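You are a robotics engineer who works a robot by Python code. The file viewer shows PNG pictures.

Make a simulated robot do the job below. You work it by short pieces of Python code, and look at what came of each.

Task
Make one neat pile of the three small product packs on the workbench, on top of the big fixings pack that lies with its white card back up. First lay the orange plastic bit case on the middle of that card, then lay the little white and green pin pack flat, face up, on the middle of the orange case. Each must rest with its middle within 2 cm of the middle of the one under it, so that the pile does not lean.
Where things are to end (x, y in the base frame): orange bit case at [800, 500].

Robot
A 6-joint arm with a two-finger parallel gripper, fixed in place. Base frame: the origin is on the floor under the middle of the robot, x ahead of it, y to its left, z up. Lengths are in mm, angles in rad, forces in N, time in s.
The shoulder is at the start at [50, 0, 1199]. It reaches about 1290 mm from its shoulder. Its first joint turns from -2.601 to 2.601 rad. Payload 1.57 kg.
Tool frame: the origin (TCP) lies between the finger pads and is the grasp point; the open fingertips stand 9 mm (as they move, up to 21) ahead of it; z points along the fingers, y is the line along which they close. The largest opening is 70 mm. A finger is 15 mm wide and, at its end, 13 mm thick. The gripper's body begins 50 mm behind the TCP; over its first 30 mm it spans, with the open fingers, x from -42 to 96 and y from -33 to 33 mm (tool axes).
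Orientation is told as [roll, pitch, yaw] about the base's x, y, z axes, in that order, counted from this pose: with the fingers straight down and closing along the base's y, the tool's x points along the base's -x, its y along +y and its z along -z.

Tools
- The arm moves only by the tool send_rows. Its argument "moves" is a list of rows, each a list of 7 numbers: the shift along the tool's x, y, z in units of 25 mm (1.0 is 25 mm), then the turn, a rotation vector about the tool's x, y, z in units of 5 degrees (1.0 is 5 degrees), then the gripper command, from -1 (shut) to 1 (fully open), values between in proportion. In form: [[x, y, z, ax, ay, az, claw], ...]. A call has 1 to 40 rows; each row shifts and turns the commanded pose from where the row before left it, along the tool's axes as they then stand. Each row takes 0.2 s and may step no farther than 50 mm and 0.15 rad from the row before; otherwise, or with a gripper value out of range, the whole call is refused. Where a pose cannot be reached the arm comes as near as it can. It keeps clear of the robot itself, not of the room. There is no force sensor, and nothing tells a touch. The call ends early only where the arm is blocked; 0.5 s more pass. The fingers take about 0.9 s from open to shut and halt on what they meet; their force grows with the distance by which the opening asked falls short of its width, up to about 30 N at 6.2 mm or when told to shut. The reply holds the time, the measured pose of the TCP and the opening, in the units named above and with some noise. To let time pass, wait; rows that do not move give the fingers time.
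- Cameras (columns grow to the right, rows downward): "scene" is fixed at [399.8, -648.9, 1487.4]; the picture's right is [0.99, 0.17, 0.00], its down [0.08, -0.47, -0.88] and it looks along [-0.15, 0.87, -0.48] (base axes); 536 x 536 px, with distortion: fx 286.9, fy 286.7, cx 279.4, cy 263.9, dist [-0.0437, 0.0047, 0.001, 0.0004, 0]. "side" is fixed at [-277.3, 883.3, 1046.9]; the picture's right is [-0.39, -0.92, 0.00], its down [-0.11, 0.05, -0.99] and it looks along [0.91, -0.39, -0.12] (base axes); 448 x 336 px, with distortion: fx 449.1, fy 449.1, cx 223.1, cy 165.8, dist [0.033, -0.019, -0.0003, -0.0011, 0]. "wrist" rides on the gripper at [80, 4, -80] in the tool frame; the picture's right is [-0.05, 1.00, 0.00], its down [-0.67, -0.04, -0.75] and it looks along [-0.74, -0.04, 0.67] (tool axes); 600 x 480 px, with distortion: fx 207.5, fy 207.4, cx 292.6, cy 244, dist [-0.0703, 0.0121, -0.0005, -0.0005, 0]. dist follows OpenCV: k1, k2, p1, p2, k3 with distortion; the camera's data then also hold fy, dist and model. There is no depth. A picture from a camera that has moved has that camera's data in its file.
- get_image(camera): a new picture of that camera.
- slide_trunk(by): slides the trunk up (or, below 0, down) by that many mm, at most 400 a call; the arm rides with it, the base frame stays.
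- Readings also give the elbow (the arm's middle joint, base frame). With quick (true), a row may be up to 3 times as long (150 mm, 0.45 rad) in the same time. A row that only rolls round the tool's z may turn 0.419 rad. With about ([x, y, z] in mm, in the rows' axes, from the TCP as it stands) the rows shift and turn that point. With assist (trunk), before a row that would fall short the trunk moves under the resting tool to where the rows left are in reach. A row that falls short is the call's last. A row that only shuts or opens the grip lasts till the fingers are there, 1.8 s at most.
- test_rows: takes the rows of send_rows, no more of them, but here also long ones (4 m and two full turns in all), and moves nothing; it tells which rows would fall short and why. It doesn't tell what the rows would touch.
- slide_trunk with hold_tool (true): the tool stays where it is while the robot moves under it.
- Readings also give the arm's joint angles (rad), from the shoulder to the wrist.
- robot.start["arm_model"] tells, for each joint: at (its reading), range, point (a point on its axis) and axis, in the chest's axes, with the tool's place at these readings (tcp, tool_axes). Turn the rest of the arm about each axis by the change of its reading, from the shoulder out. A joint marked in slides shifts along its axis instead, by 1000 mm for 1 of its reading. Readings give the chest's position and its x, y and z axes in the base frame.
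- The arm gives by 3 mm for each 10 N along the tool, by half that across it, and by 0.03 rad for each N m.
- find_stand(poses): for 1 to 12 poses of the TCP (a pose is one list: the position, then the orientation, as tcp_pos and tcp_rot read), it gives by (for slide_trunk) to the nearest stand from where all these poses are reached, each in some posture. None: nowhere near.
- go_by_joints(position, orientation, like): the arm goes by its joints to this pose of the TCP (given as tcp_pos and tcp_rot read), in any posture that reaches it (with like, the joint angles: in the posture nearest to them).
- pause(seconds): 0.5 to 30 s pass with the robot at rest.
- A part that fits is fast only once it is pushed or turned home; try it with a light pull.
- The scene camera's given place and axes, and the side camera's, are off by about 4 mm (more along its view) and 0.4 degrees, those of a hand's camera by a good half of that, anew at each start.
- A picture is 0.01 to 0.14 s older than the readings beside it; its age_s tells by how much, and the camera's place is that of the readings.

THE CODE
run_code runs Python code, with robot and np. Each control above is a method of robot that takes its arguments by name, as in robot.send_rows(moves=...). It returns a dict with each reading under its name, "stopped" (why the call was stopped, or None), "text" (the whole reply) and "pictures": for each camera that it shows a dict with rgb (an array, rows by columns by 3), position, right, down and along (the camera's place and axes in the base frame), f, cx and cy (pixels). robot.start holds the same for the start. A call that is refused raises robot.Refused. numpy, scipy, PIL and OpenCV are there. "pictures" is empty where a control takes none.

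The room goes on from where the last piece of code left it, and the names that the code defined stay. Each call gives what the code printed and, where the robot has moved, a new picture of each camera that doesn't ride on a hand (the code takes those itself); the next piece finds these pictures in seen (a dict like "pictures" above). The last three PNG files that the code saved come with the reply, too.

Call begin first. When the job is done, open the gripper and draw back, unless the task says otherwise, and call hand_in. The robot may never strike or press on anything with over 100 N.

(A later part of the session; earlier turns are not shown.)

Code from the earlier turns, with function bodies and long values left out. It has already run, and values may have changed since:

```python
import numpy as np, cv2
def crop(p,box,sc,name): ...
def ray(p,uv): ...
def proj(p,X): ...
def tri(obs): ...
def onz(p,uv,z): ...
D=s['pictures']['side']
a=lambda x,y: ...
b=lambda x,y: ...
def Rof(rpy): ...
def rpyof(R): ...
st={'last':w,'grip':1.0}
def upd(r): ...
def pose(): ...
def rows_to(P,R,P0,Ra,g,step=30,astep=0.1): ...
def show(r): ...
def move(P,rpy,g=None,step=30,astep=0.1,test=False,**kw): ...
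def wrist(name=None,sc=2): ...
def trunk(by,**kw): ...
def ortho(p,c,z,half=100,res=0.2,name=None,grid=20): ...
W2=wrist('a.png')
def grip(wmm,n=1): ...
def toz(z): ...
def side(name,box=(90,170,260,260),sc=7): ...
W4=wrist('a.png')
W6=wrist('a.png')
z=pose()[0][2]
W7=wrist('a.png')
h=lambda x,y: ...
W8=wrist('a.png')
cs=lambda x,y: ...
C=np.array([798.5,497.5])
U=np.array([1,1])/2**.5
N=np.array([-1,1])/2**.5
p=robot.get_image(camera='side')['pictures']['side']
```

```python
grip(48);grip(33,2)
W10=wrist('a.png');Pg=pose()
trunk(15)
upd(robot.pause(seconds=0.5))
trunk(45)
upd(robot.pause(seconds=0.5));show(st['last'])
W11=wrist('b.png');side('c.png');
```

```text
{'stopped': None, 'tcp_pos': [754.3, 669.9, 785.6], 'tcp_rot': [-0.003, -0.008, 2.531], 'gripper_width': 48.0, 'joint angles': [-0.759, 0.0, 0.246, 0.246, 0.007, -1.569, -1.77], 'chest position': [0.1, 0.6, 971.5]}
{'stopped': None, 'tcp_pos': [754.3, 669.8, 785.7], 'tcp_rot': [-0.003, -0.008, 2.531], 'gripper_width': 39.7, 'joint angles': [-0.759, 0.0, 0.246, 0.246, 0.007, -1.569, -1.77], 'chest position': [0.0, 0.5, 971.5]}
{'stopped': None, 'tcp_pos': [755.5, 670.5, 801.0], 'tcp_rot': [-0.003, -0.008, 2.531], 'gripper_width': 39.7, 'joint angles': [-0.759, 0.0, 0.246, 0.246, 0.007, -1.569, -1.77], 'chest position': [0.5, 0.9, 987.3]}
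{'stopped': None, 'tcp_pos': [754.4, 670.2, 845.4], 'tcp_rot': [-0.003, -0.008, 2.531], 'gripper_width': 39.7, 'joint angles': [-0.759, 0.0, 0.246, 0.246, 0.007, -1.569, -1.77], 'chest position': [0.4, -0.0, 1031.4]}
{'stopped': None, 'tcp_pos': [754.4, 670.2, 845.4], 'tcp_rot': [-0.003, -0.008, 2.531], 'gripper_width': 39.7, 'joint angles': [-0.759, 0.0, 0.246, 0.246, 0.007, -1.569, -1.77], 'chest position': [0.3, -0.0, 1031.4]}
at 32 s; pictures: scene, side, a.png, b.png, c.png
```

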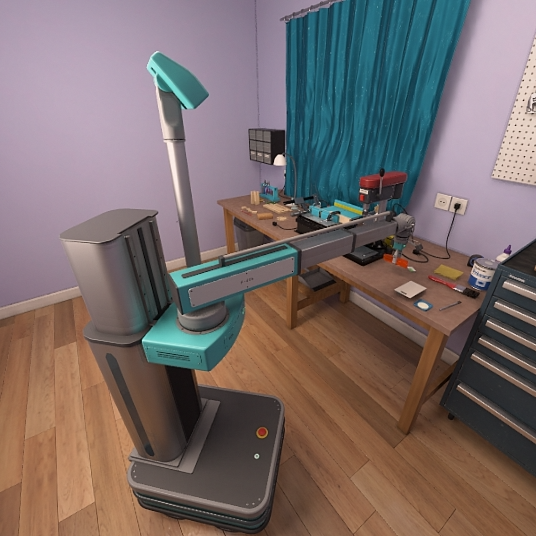

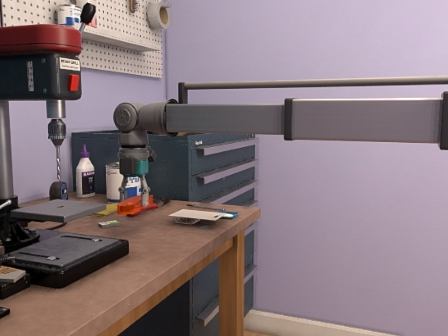

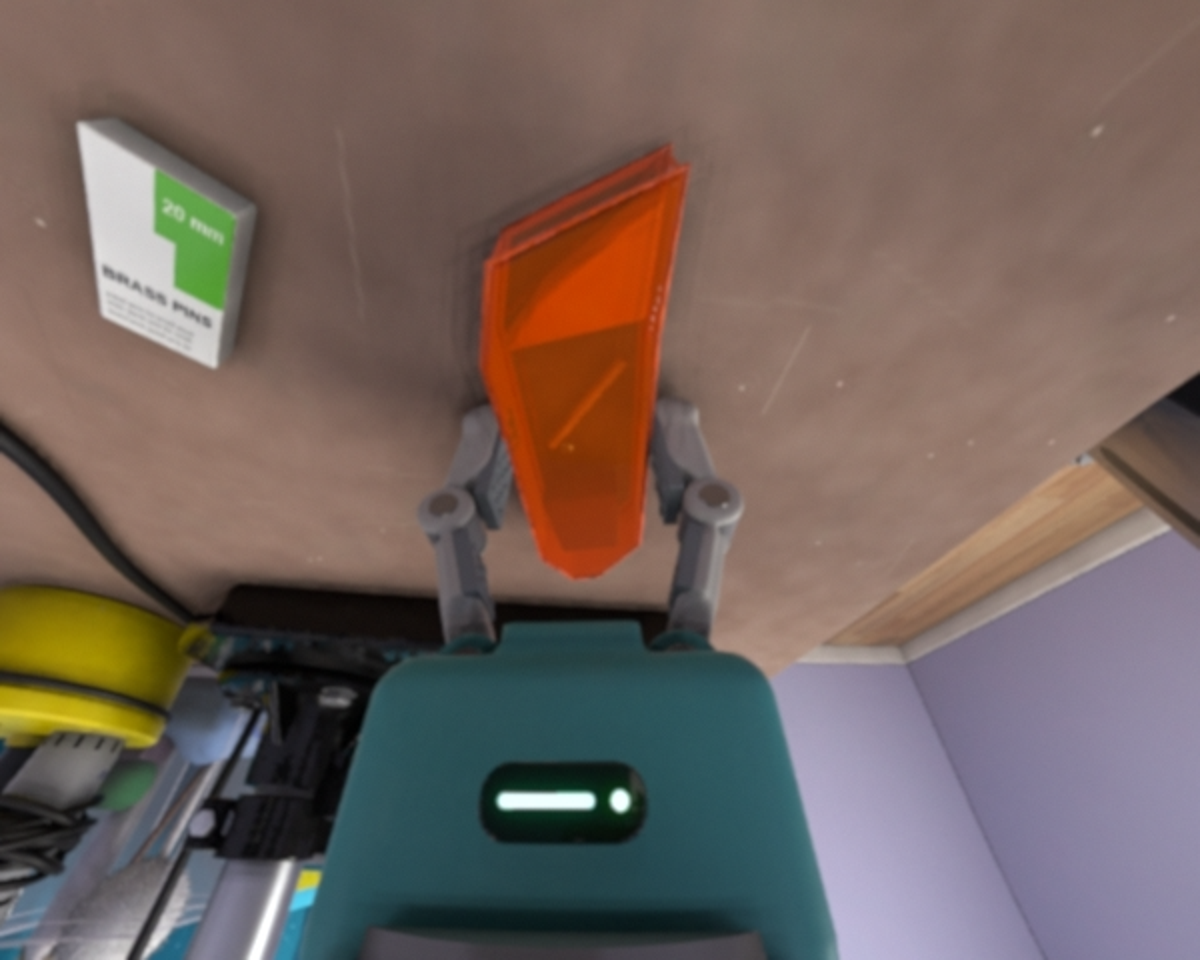

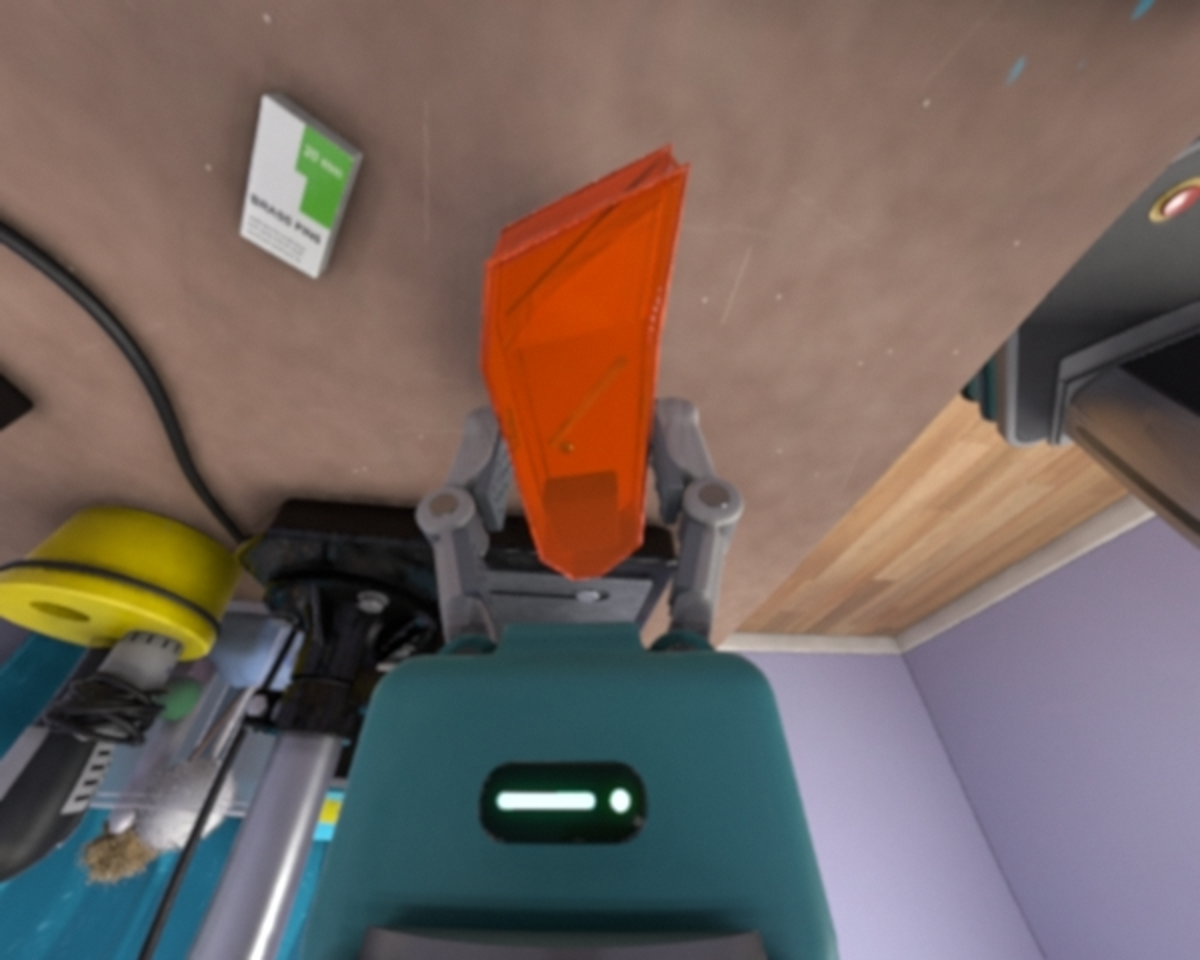

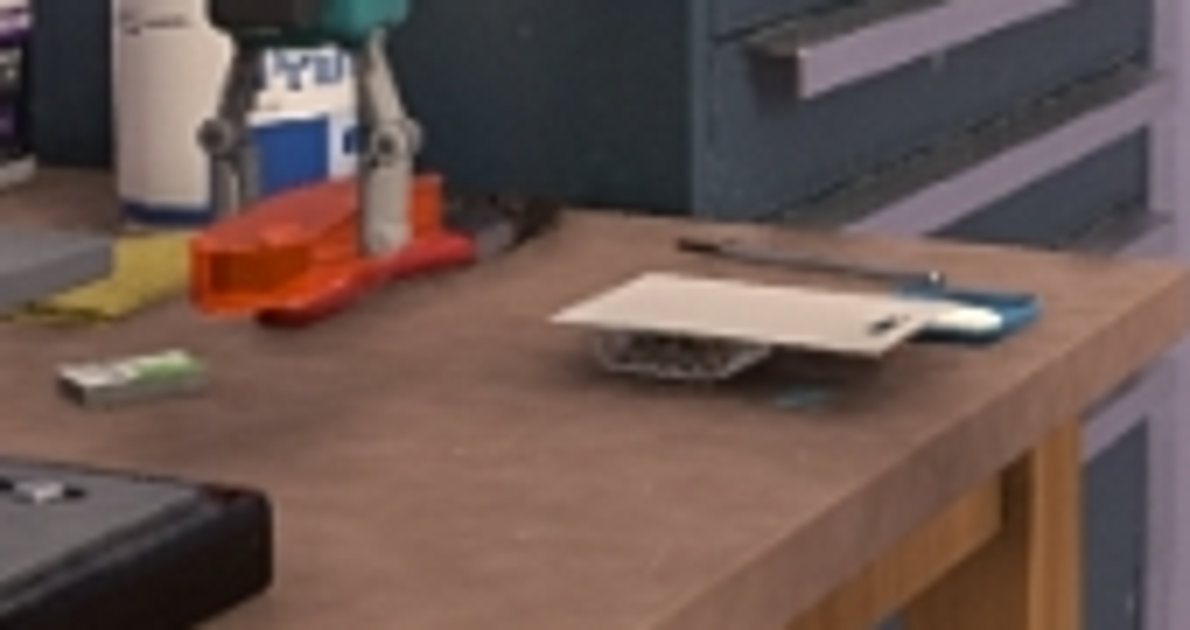

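```python
z=pose()[0][2]
move([804,503,z],[0,0,0.785],step=20,astep=0.08)
upd(robot.pause(seconds=0.5));show(st['last'])
W12=wrist('a.png');ortho(W12,(800,500),781,name='b.png');side('c.png');
```

```text
{'stopped': None, 'tcp_pos': [803.4, 502.5, 844.6], 'tcp_rot': [-0.005, 0.001, 0.779], 'gripper_width': 39.7, 'joint angles': [-0.588, 0.0, 0.213, 0.213, -0.007, -1.569, -0.19], 'chest position': [0.3, -0.1, 1031.4]}
{'stopped': None, 'tcp_pos': [803.7, 502.9, 844.5], 'tcp_rot': [-0.007, 0.001, 0.781], 'gripper_width': 39.7, 'joint angles': [-0.59, 0.0, 0.213, 0.213, -0.007, -1.569, -0.192], 'chest position': [0.4, -0.0, 1031.4]}
at 37 s; pictures: scene, side, a.png, b.png, c.png
```

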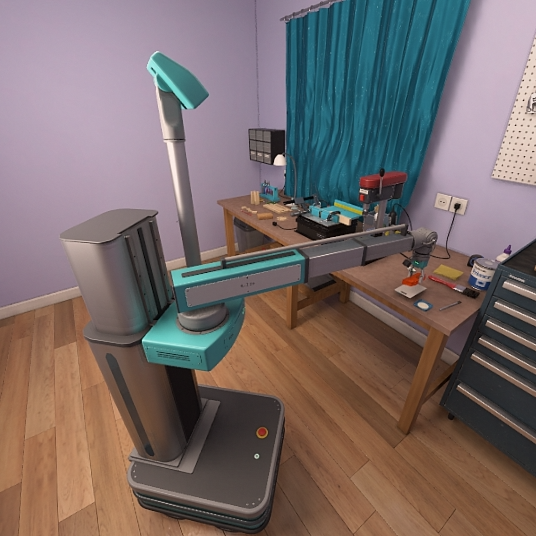

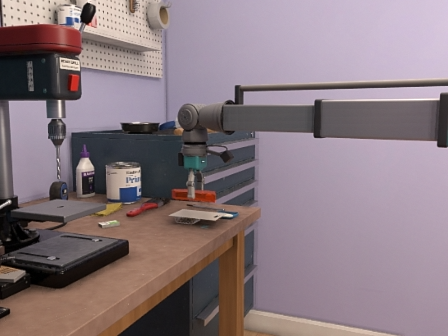

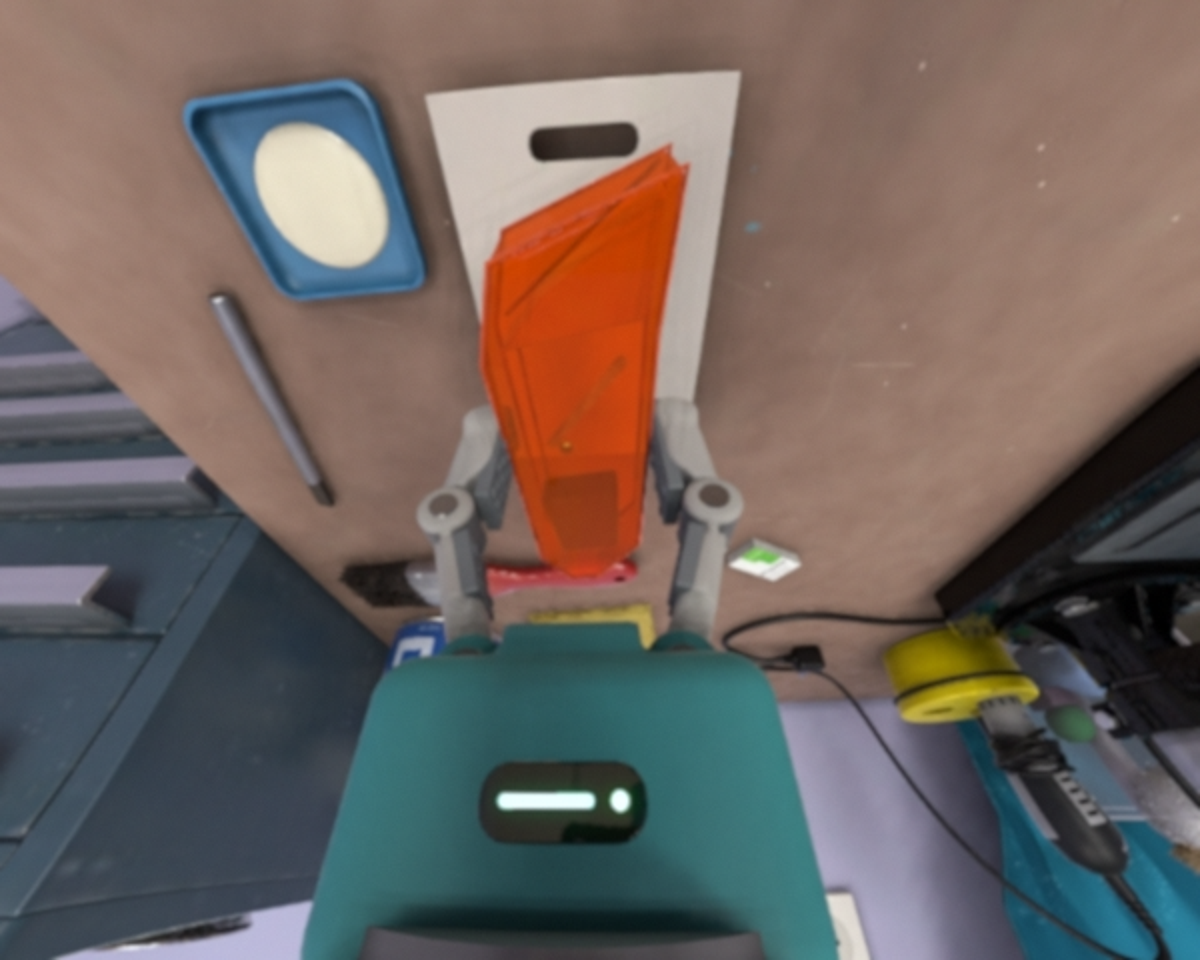

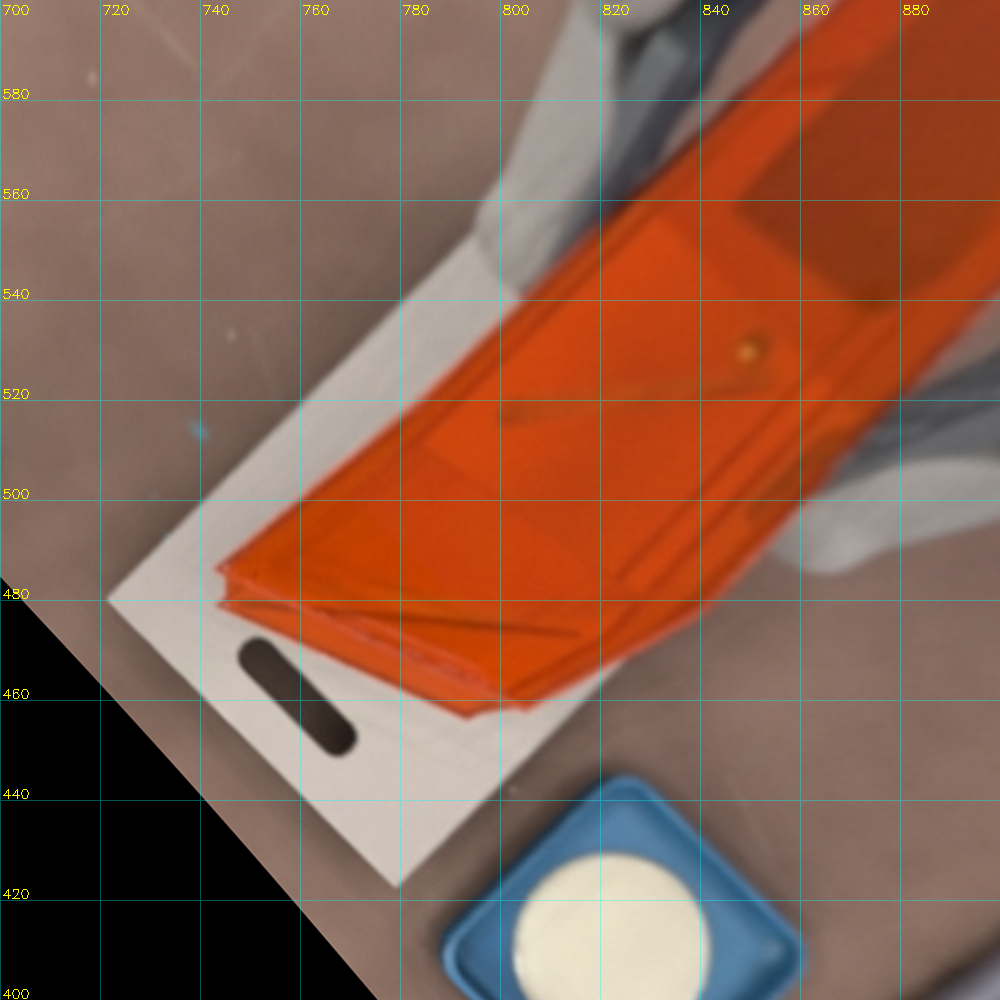

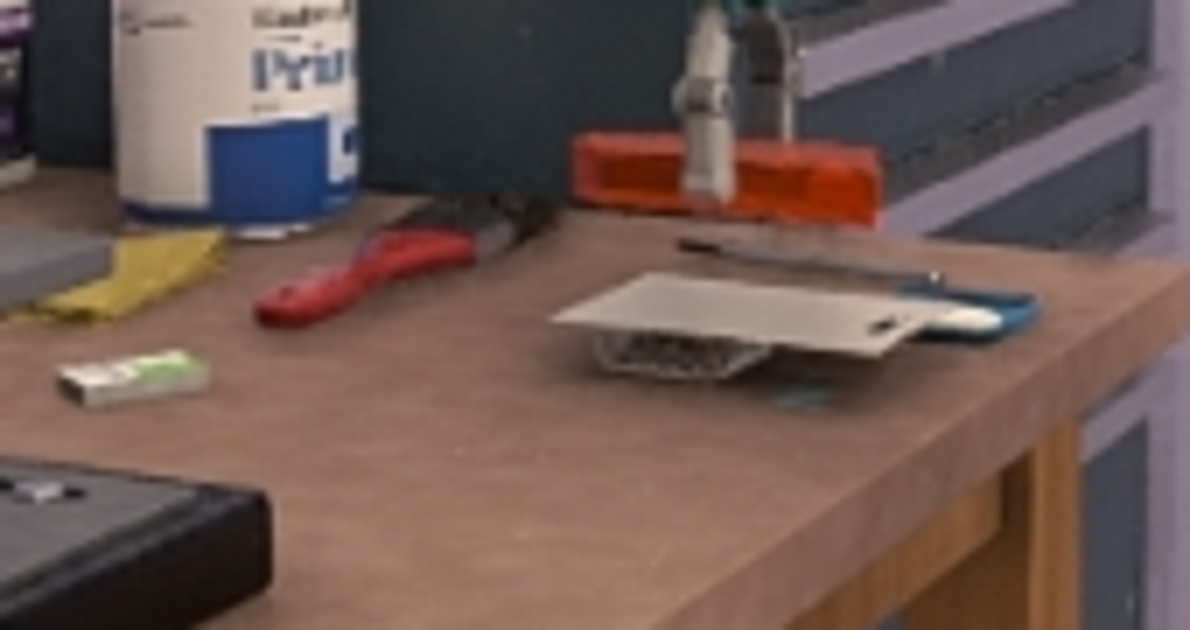

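```python
for n,o in [('c4',[(W2,h(286,235)),(W12,h(426,95))]),('c1',[(W2,h(491,204)),(W12,h(740,71))]),('blue',[(W2,h(560,293)),(W12,h(752,227))]),('sp',[(W2,h(649,176)),(W12,h(922,66))]),('sp2',[(W2,h(767,224)),(W12,h(1041,147))]),('sp3',[(W2,h(781,248)),(W12,h(1041,184))])]:
    print(n,*tri(o))
toz(814)
upd(robot.pause(seconds=0.5));show(st['last'])
W13=wrist('a.png');ortho(W13,(800,500),782,name='b.png');p=side('c.png',(160,180,245,235),14);
```

```text
c4 [778.14 423.41 784.36] [array([-0.1, -0.1]), array([0.1, 0.1])]
c1 [721.84 479.43 784.12] [array([0. , 0.1]), array([-0. , -0.2])]
blue [739.35 522.18 762.24] [array([-0.1, -0.1]), array([0. , 0.2])]
sp [681.41 520.93 762.75] [array([0. , 0.2]), array([ 0. , -0.3])]
sp2 [661.06 569.47 762.96] [array([-0.1, -0.3]), array([-0. ,  0.3])]
sp3 [662.35 582.59 762.08] [array([-0. , -0.2]), array([0. , 0.3])]
{'stopped': None, 'tcp_pos': [804.2, 502.9, 814.7], 'tcp_rot': [-0.007, 0.001, 0.781], 'gripper_width': 39.7, 'joint angles': [-0.59, 0.0, 0.213, 0.213, -0.007, -1.569, -0.192], 'chest position': [0.3, 0.4, 1000.7]}
{'stopped': None, 'tcp_pos': [804.3, 503.0, 814.7], 'tcp_rot': [-0.007, 0.001, 0.781], 'gripper_width': 39.7, 'joint angles': [-0.59, 0.0, 0.213, 0.213, -0.007, -1.569, -0.192], 'chest position': [0.3, 0.4, 1000.8]}
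at 39 s; pictures: scene, side, a.png, b.png, c.png
```

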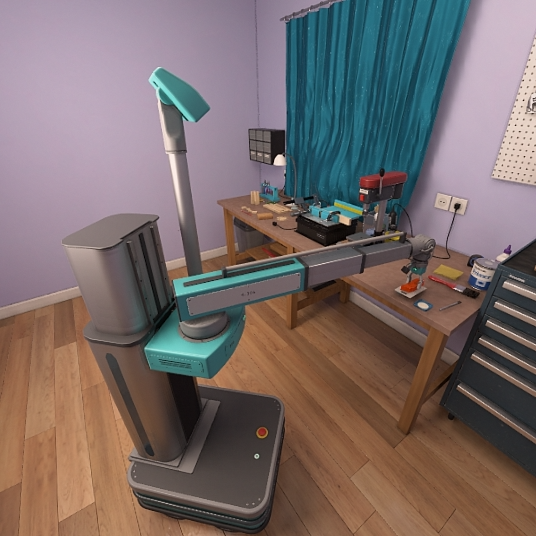

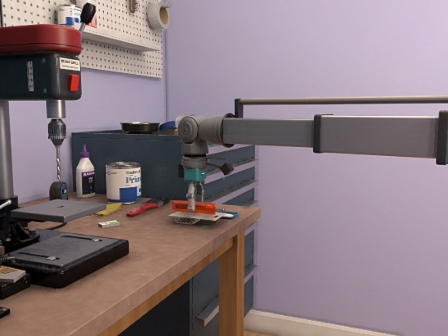

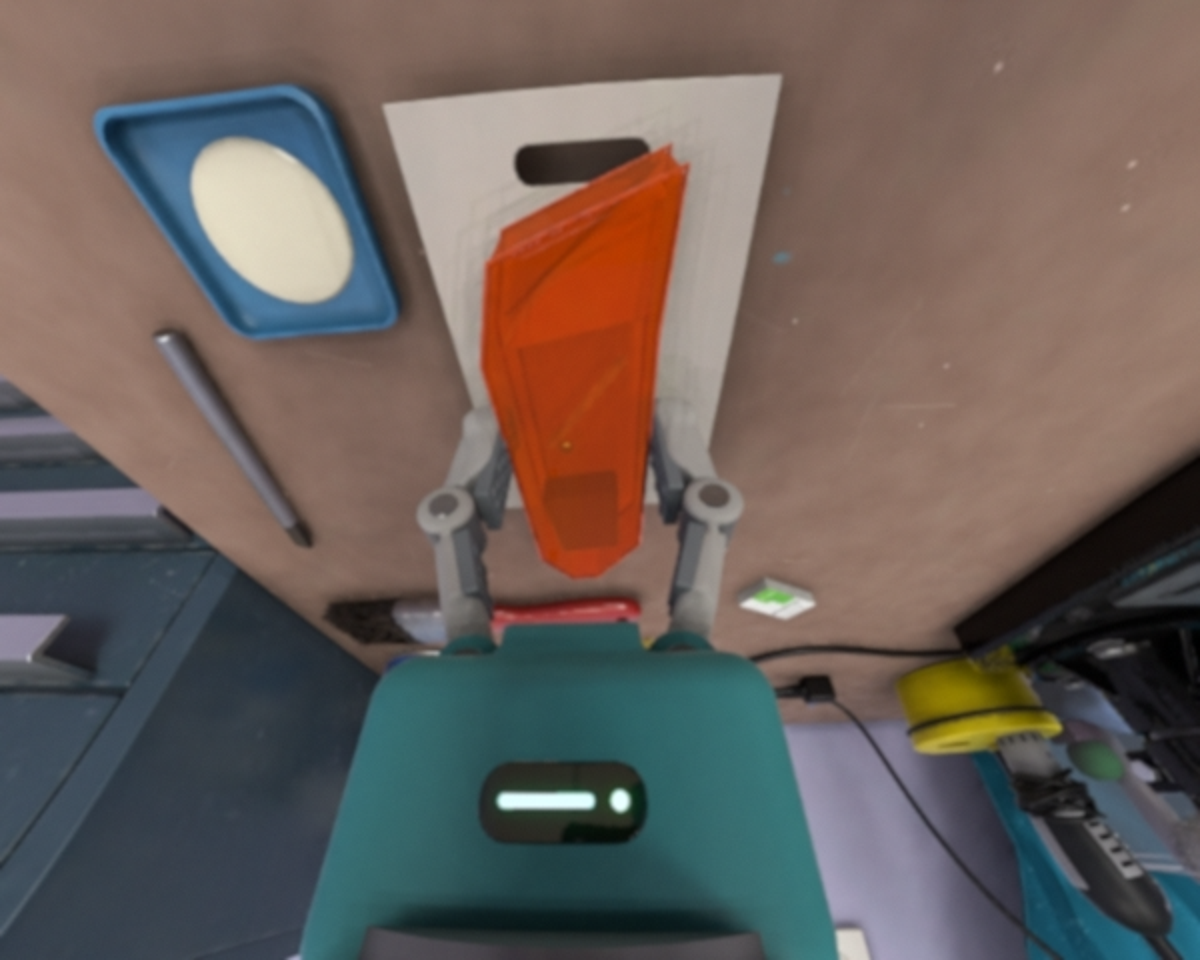

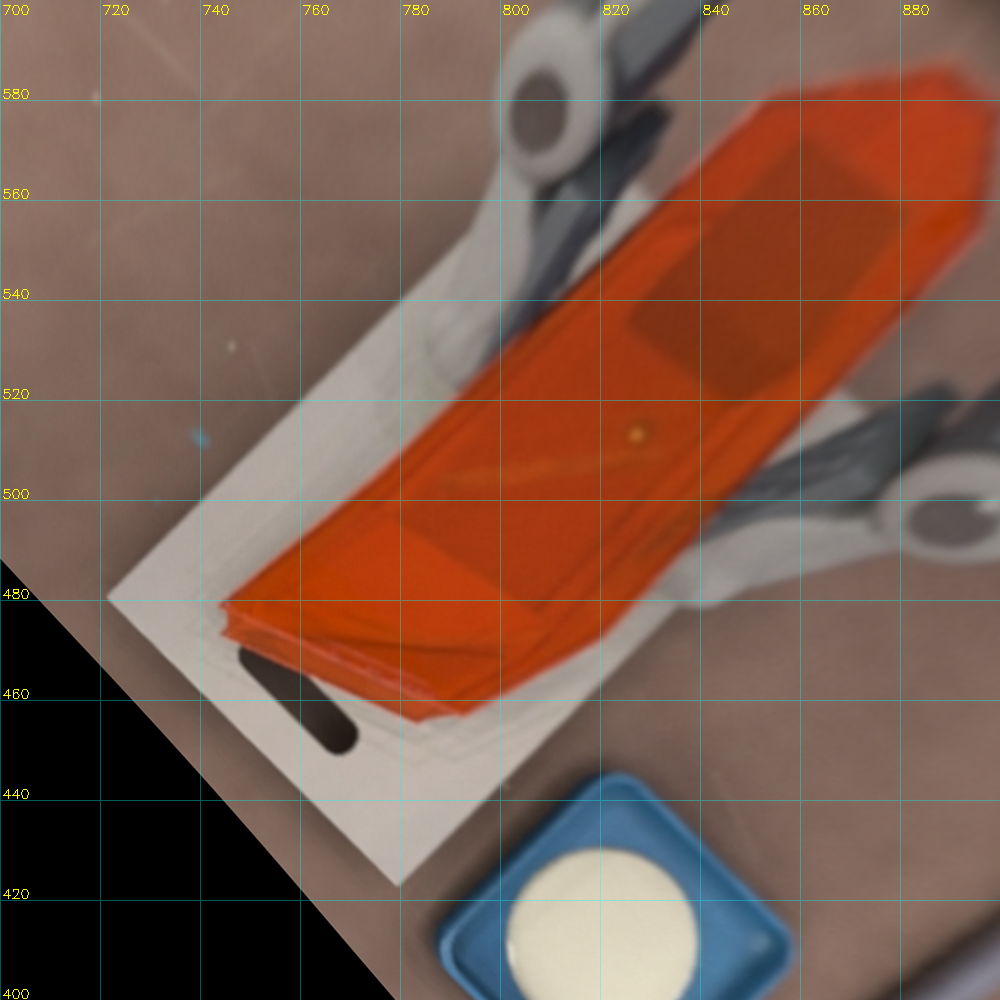

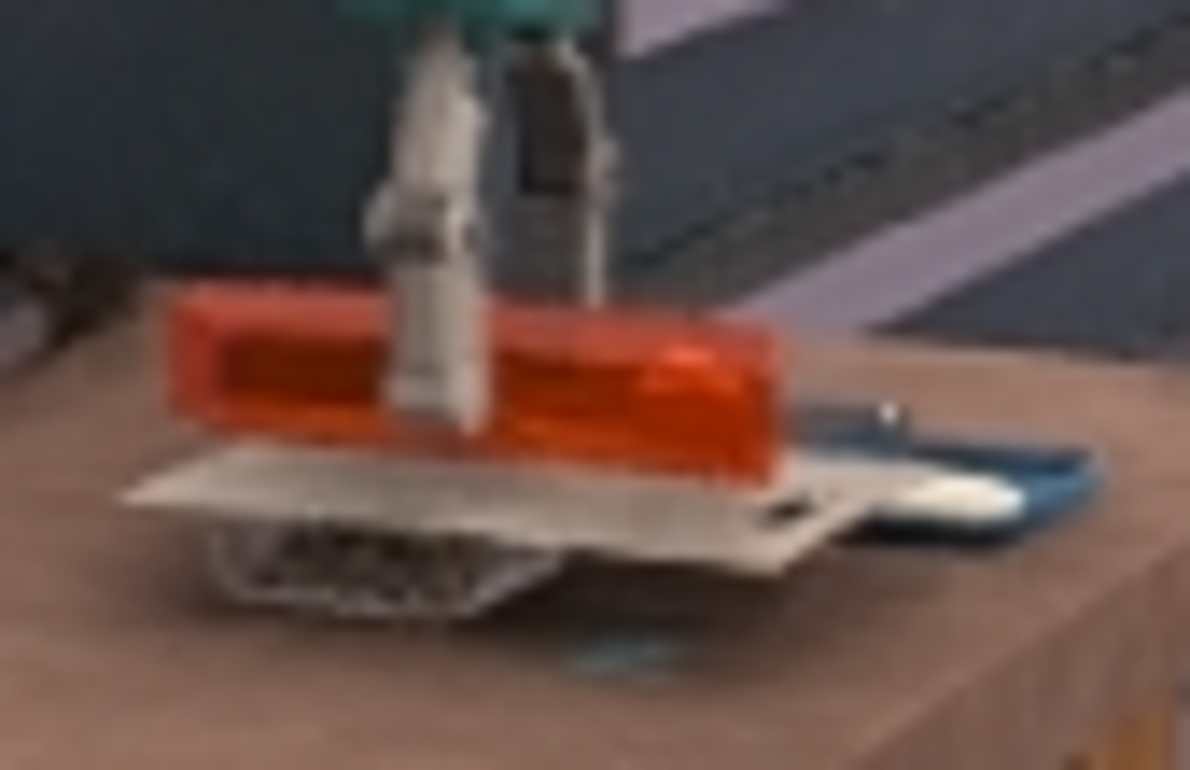

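```python
toz(810.5);upd(robot.pause(seconds=0.5));show(st['last'])
Wa=wrist()
toz(807.8);upd(robot.pause(seconds=0.5));show(st['last'])
W14=wrist('a.png');ortho(W14,(800,500),782,name='b.png');p=side('c.png',(160,180,245,235),14);
```

```text
{'stopped': None, 'tcp_pos': [804.6, 502.4, 810.4], 'tcp_rot': [-0.007, 0.001, 0.781], 'gripper_width': 39.7, 'joint angles': [-0.59, 0.0, 0.213, 0.213, -0.007, -1.569, -0.192], 'chest position': [-0.2, 0.7, 996.4]}
{'stopped': None, 'tcp_pos': [804.6, 502.4, 810.6], 'tcp_rot': [-0.007, 0.001, 0.781], 'gripper_width': 39.7, 'joint angles': [-0.59, 0.0, 0.213, 0.213, -0.007, -1.569, -0.192], 'chest position': [-0.2, 0.7, 996.6]}
{'stopped': None, 'tcp_pos': [803.3, 502.5, 809.6], 'tcp_rot': [-0.007, 0.001, 0.781], 'gripper_width': 39.7, 'joint angles': [-0.59, 0.0, 0.213, 0.213, -0.009, -1.569, -0.192], 'chest position': [0.4, -0.1, 995.0]}
{'stopped': None, 'tcp_pos': [803.5, 502.5, 809.6], 'tcp_rot': [-0.007, 0.001, 0.781], 'gripper_width': 39.7, 'joint angles': [-0.59, 0.0, 0.213, 0.213, -0.007, -1.569, -0.192], 'chest position': [0.5, 0.0, 995.1]}
at 41 s; pictures: scene, side, a.png, b.png, c.png
```

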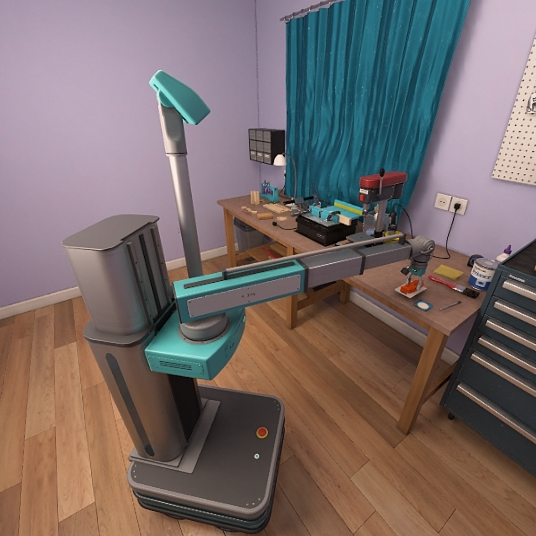

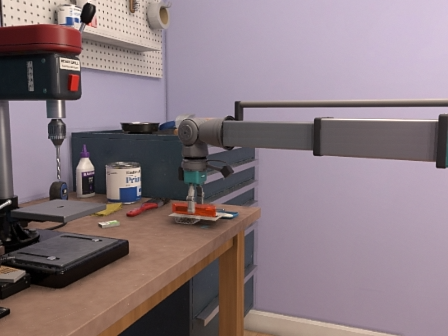

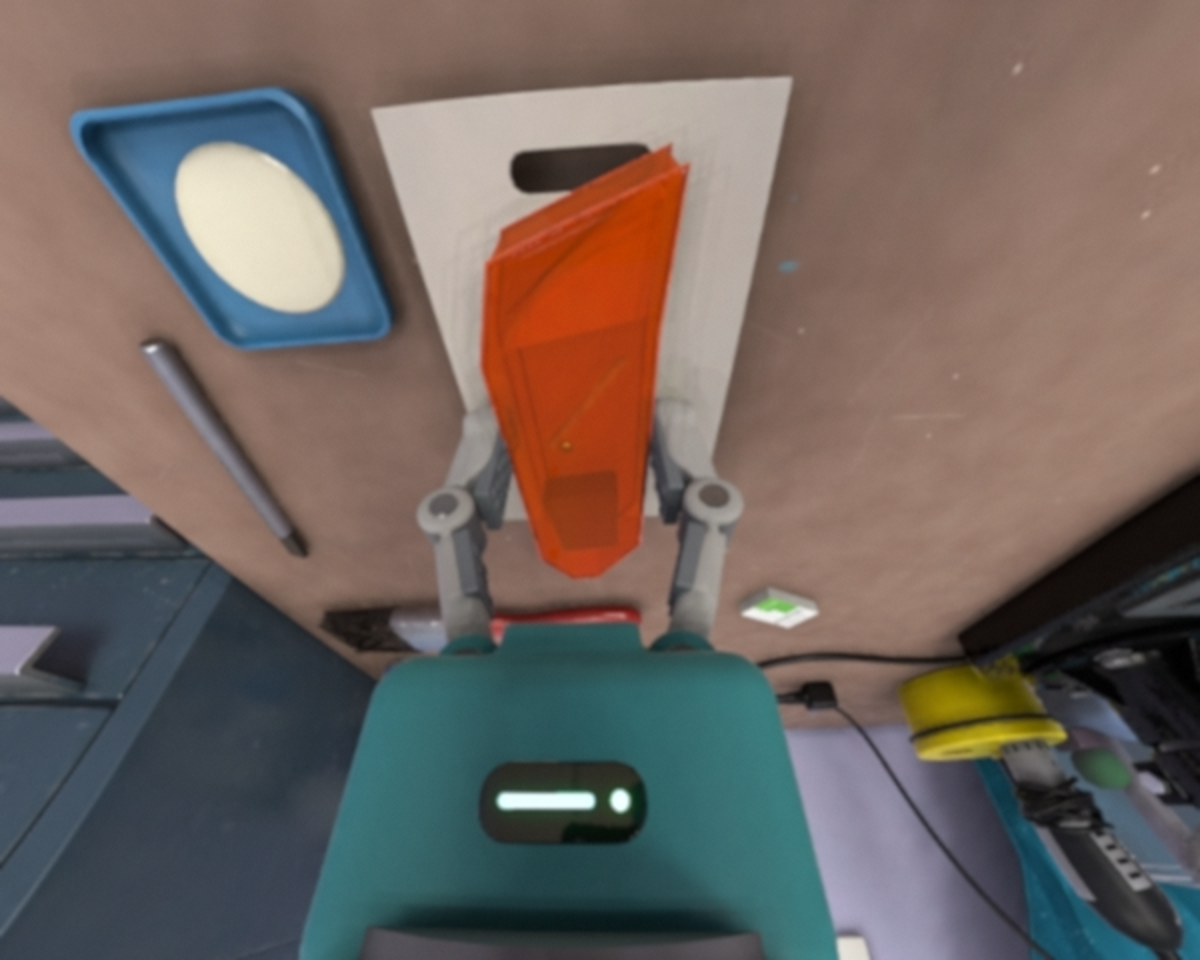

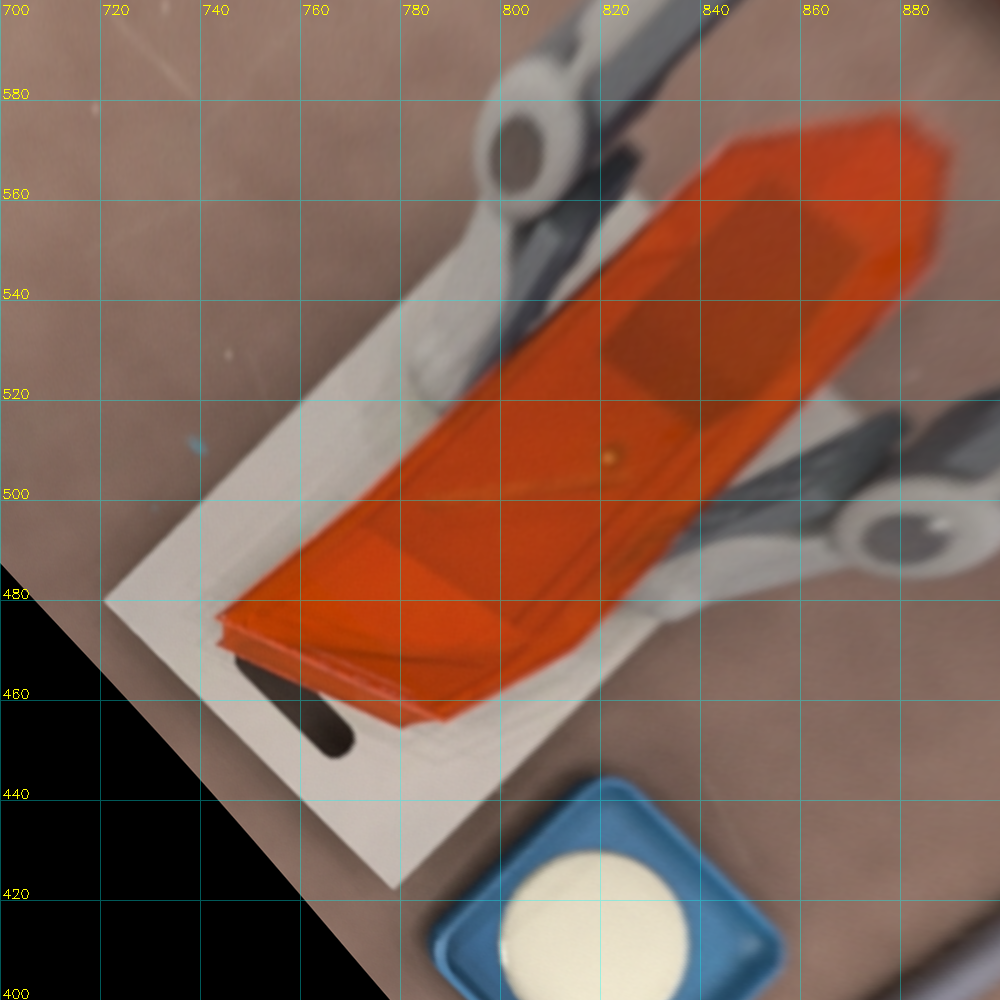

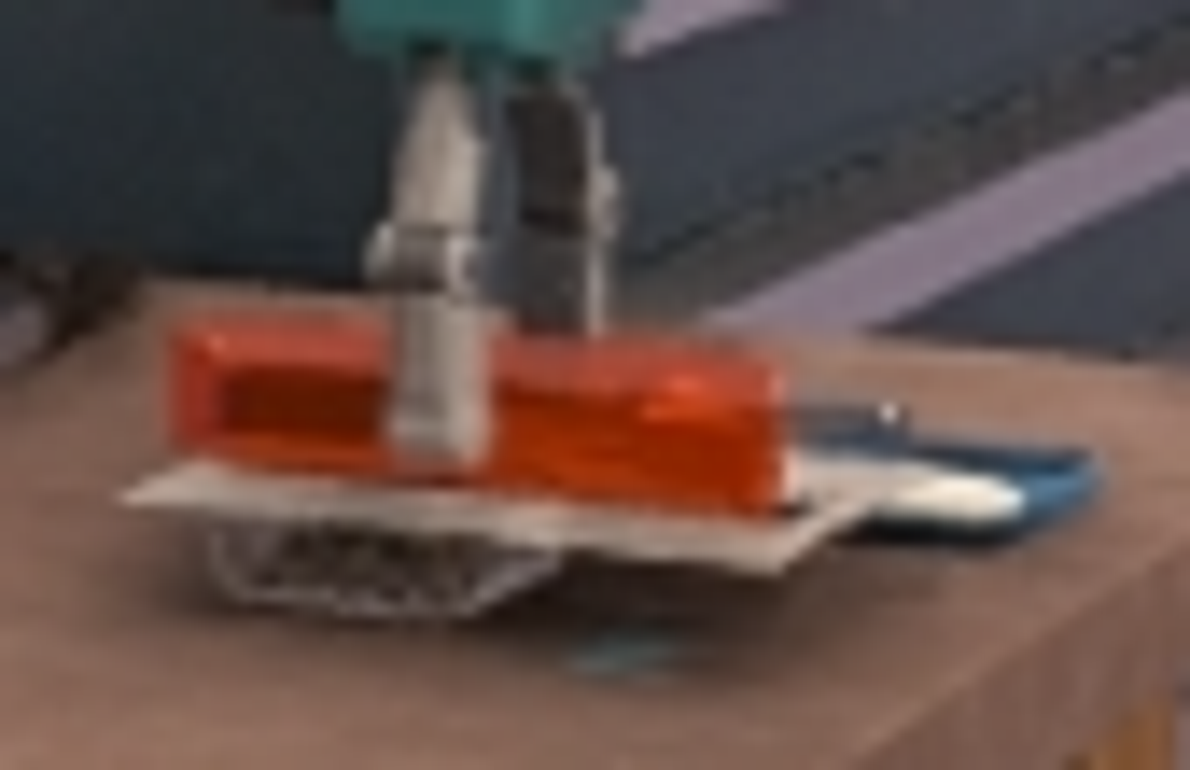

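```python
trunk(-1.2);upd(robot.pause(seconds=0.5))
Wb=wrist()
grip(44,2);grip(52);grip(62,2)
upd(robot.pause(seconds=1));show(st['last'])
W15=wrist('a.png');p=side('c.png',(160,180,245,235),14);
```

```text
{'stopped': None, 'tcp_pos': [804.1, 501.8, 806.8], 'tcp_rot': [-0.003, -0.002, 0.782], 'gripper_width': 39.7, 'joint angles': [-0.588, 0.0, 0.213, 0.213, -0.005, -1.569, -0.194], 'chest position': [-1.8, -0.3, 993.5]}
{'stopped': None, 'tcp_pos': [803.7, 502.7, 806.9], 'tcp_rot': [-0.003, 0.0, 0.782], 'gripper_width': 44.4, 'joint angles': [-0.588, 0.0, 0.213, 0.213, -0.005, -1.569, -0.194], 'chest position': [-0.6, -0.3, 993.3]}
{'stopped': None, 'tcp_pos': [803.7, 502.8, 807.0], 'tcp_rot': [-0.003, 0.0, 0.782], 'gripper_width': 52.3, 'joint angles': [-0.588, 0.0, 0.213, 0.213, -0.005, -1.569, -0.194], 'chest position': [-0.6, -0.2, 993.4]}
{'stopped': None, 'tcp_pos': [803.8, 502.8, 807.0], 'tcp_rot': [-0.003, 0.0, 0.782], 'gripper_width': 62.4, 'joint angles': [-0.588, 0.0, 0.213, 0.213, -0.005, -1.569, -0.194], 'chest position': [-0.6, -0.2, 993.4]}
{'stopped': None, 'tcp_pos': [803.8, 502.8, 807.0], 'tcp_rot': [-0.003, 0.0, 0.782], 'gripper_width': 62.4, 'joint angles': [-0.588, 0.0, 0.213, 0.213, -0.005, -1.569, -0.194], 'chest position': [-0.6, -0.2, 993.4]}
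at 45 s; pictures: scene, side, a.png, c.png
```

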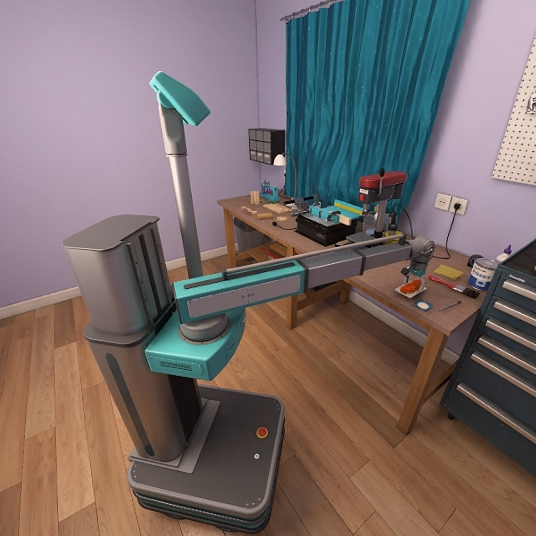

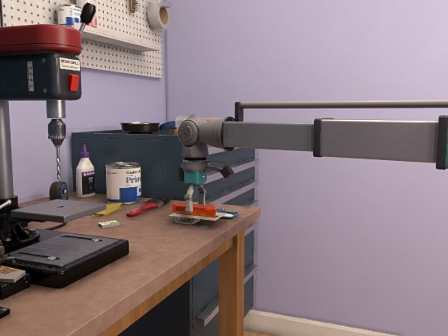

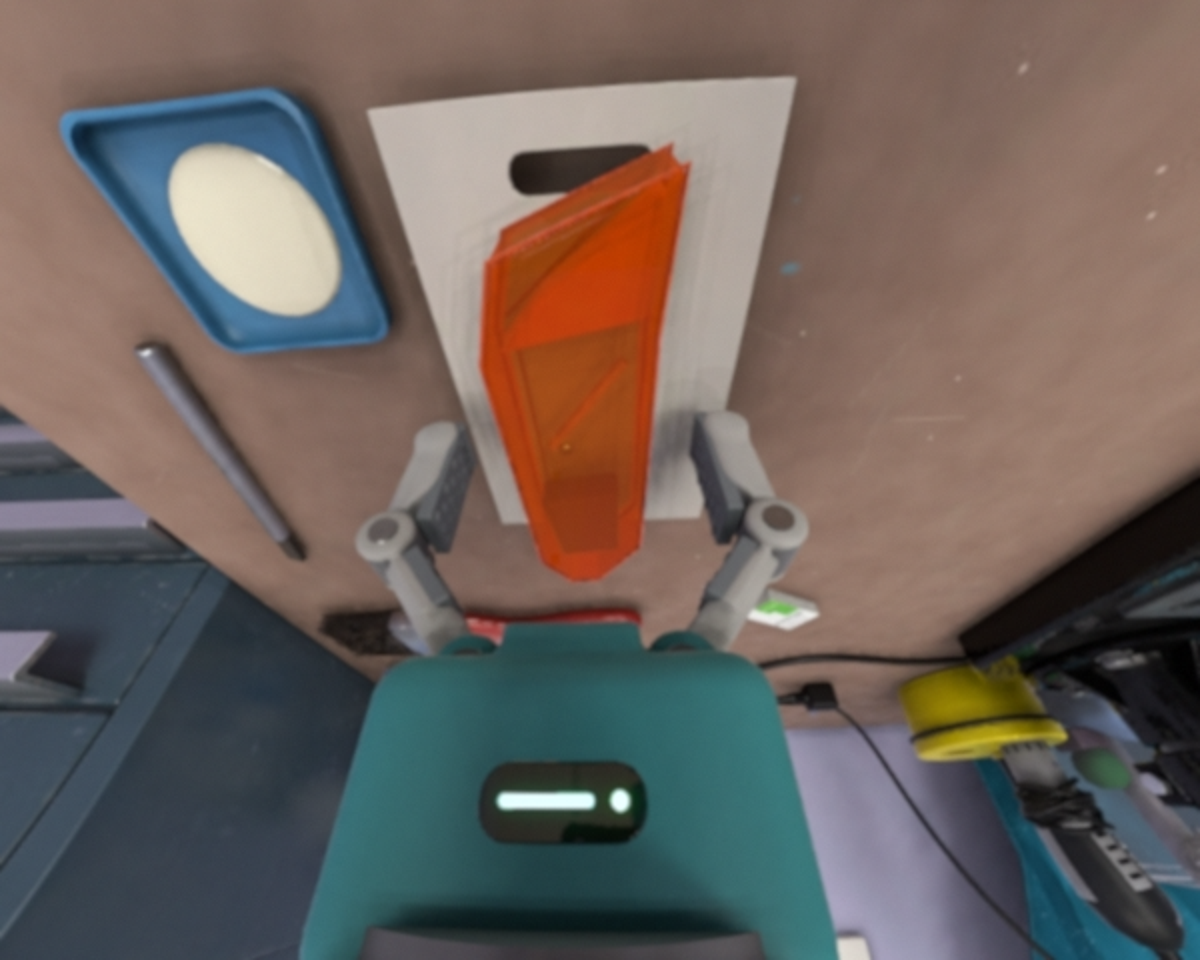

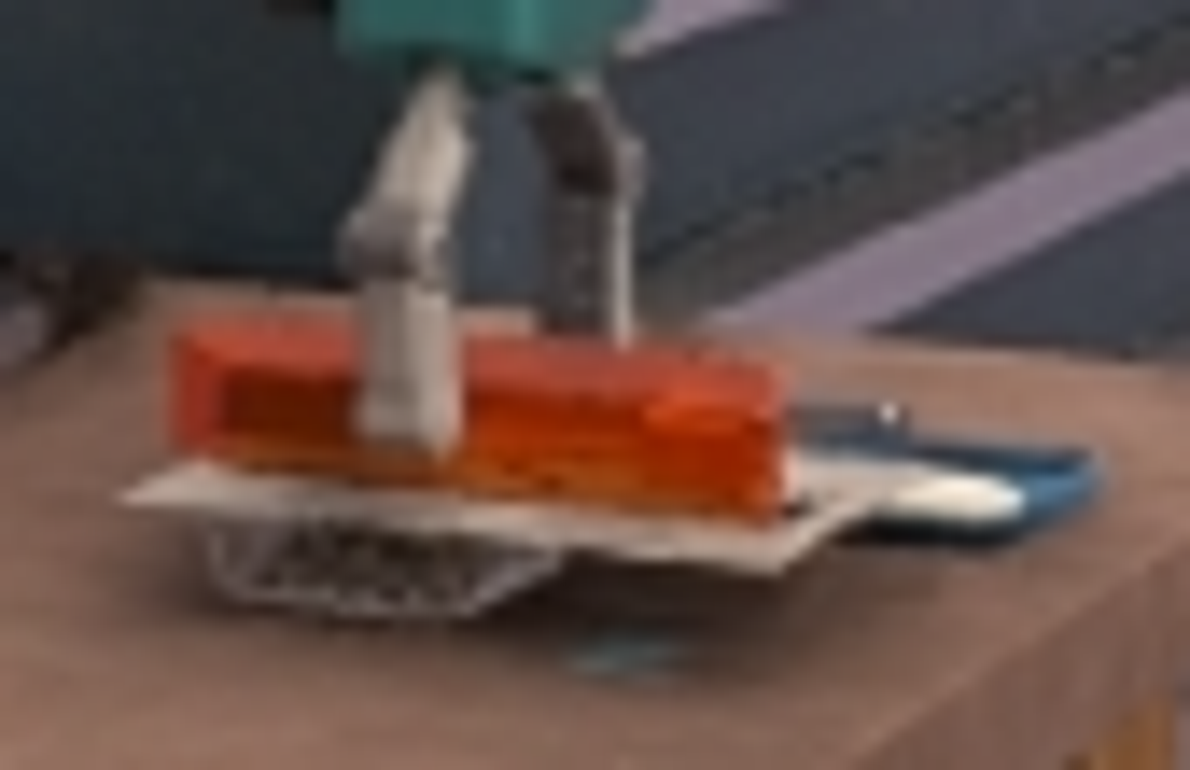

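```python
toz(875);upd(robot.pause(seconds=0.5))
W16=wrist();ortho(W16,(800,500),803,name='a.png')
z=pose()[0][2]
move([852.5,717,z],[0,0,1.779],test=True)
move([852.5,717,z],[0,0,1.779],g=50/35-1)
upd(robot.pause(seconds=0.5));show(st['last'])
W17=wrist('b.png');ortho(W17,(852,717),769,half=60,res=0.12,name='c.png',grid=10);
```

```text
{'stopped': None, 'tcp_pos': [803.6, 502.8, 874.5], 'tcp_rot': [-0.003, 0.0, 0.782], 'gripper_width': 62.4, 'joint angles': [-0.588, 0.0, 0.213, 0.213, -0.005, -1.569, -0.194], 'chest position': [-0.3, -0.2, 1060.9]}
every row is in reach
{'stopped': None, 'tcp_pos': [853.8, 717.0, 874.4], 'tcp_rot': [0.002, -0.001, 1.778], 'gripper_width': 50.4, 'joint angles': [-0.728, 0.0, 0.298, 0.298, 0.002, -1.573, -1.051], 'chest position': [-0.4, -0.4, 1061.3]}
{'stopped': None, 'tcp_pos': [853.8, 716.7, 874.2], 'tcp_rot': [0.001, -0.003, 1.778], 'gripper_width': 50.4, 'joint angles': [-0.728, 0.0, 0.298, 0.298, 0.003, -1.571, -1.049], 'chest position': [-0.3, -0.2, 1061.3]}
at 50 s; pictures: scene, side, a.png, b.png, c.png
```

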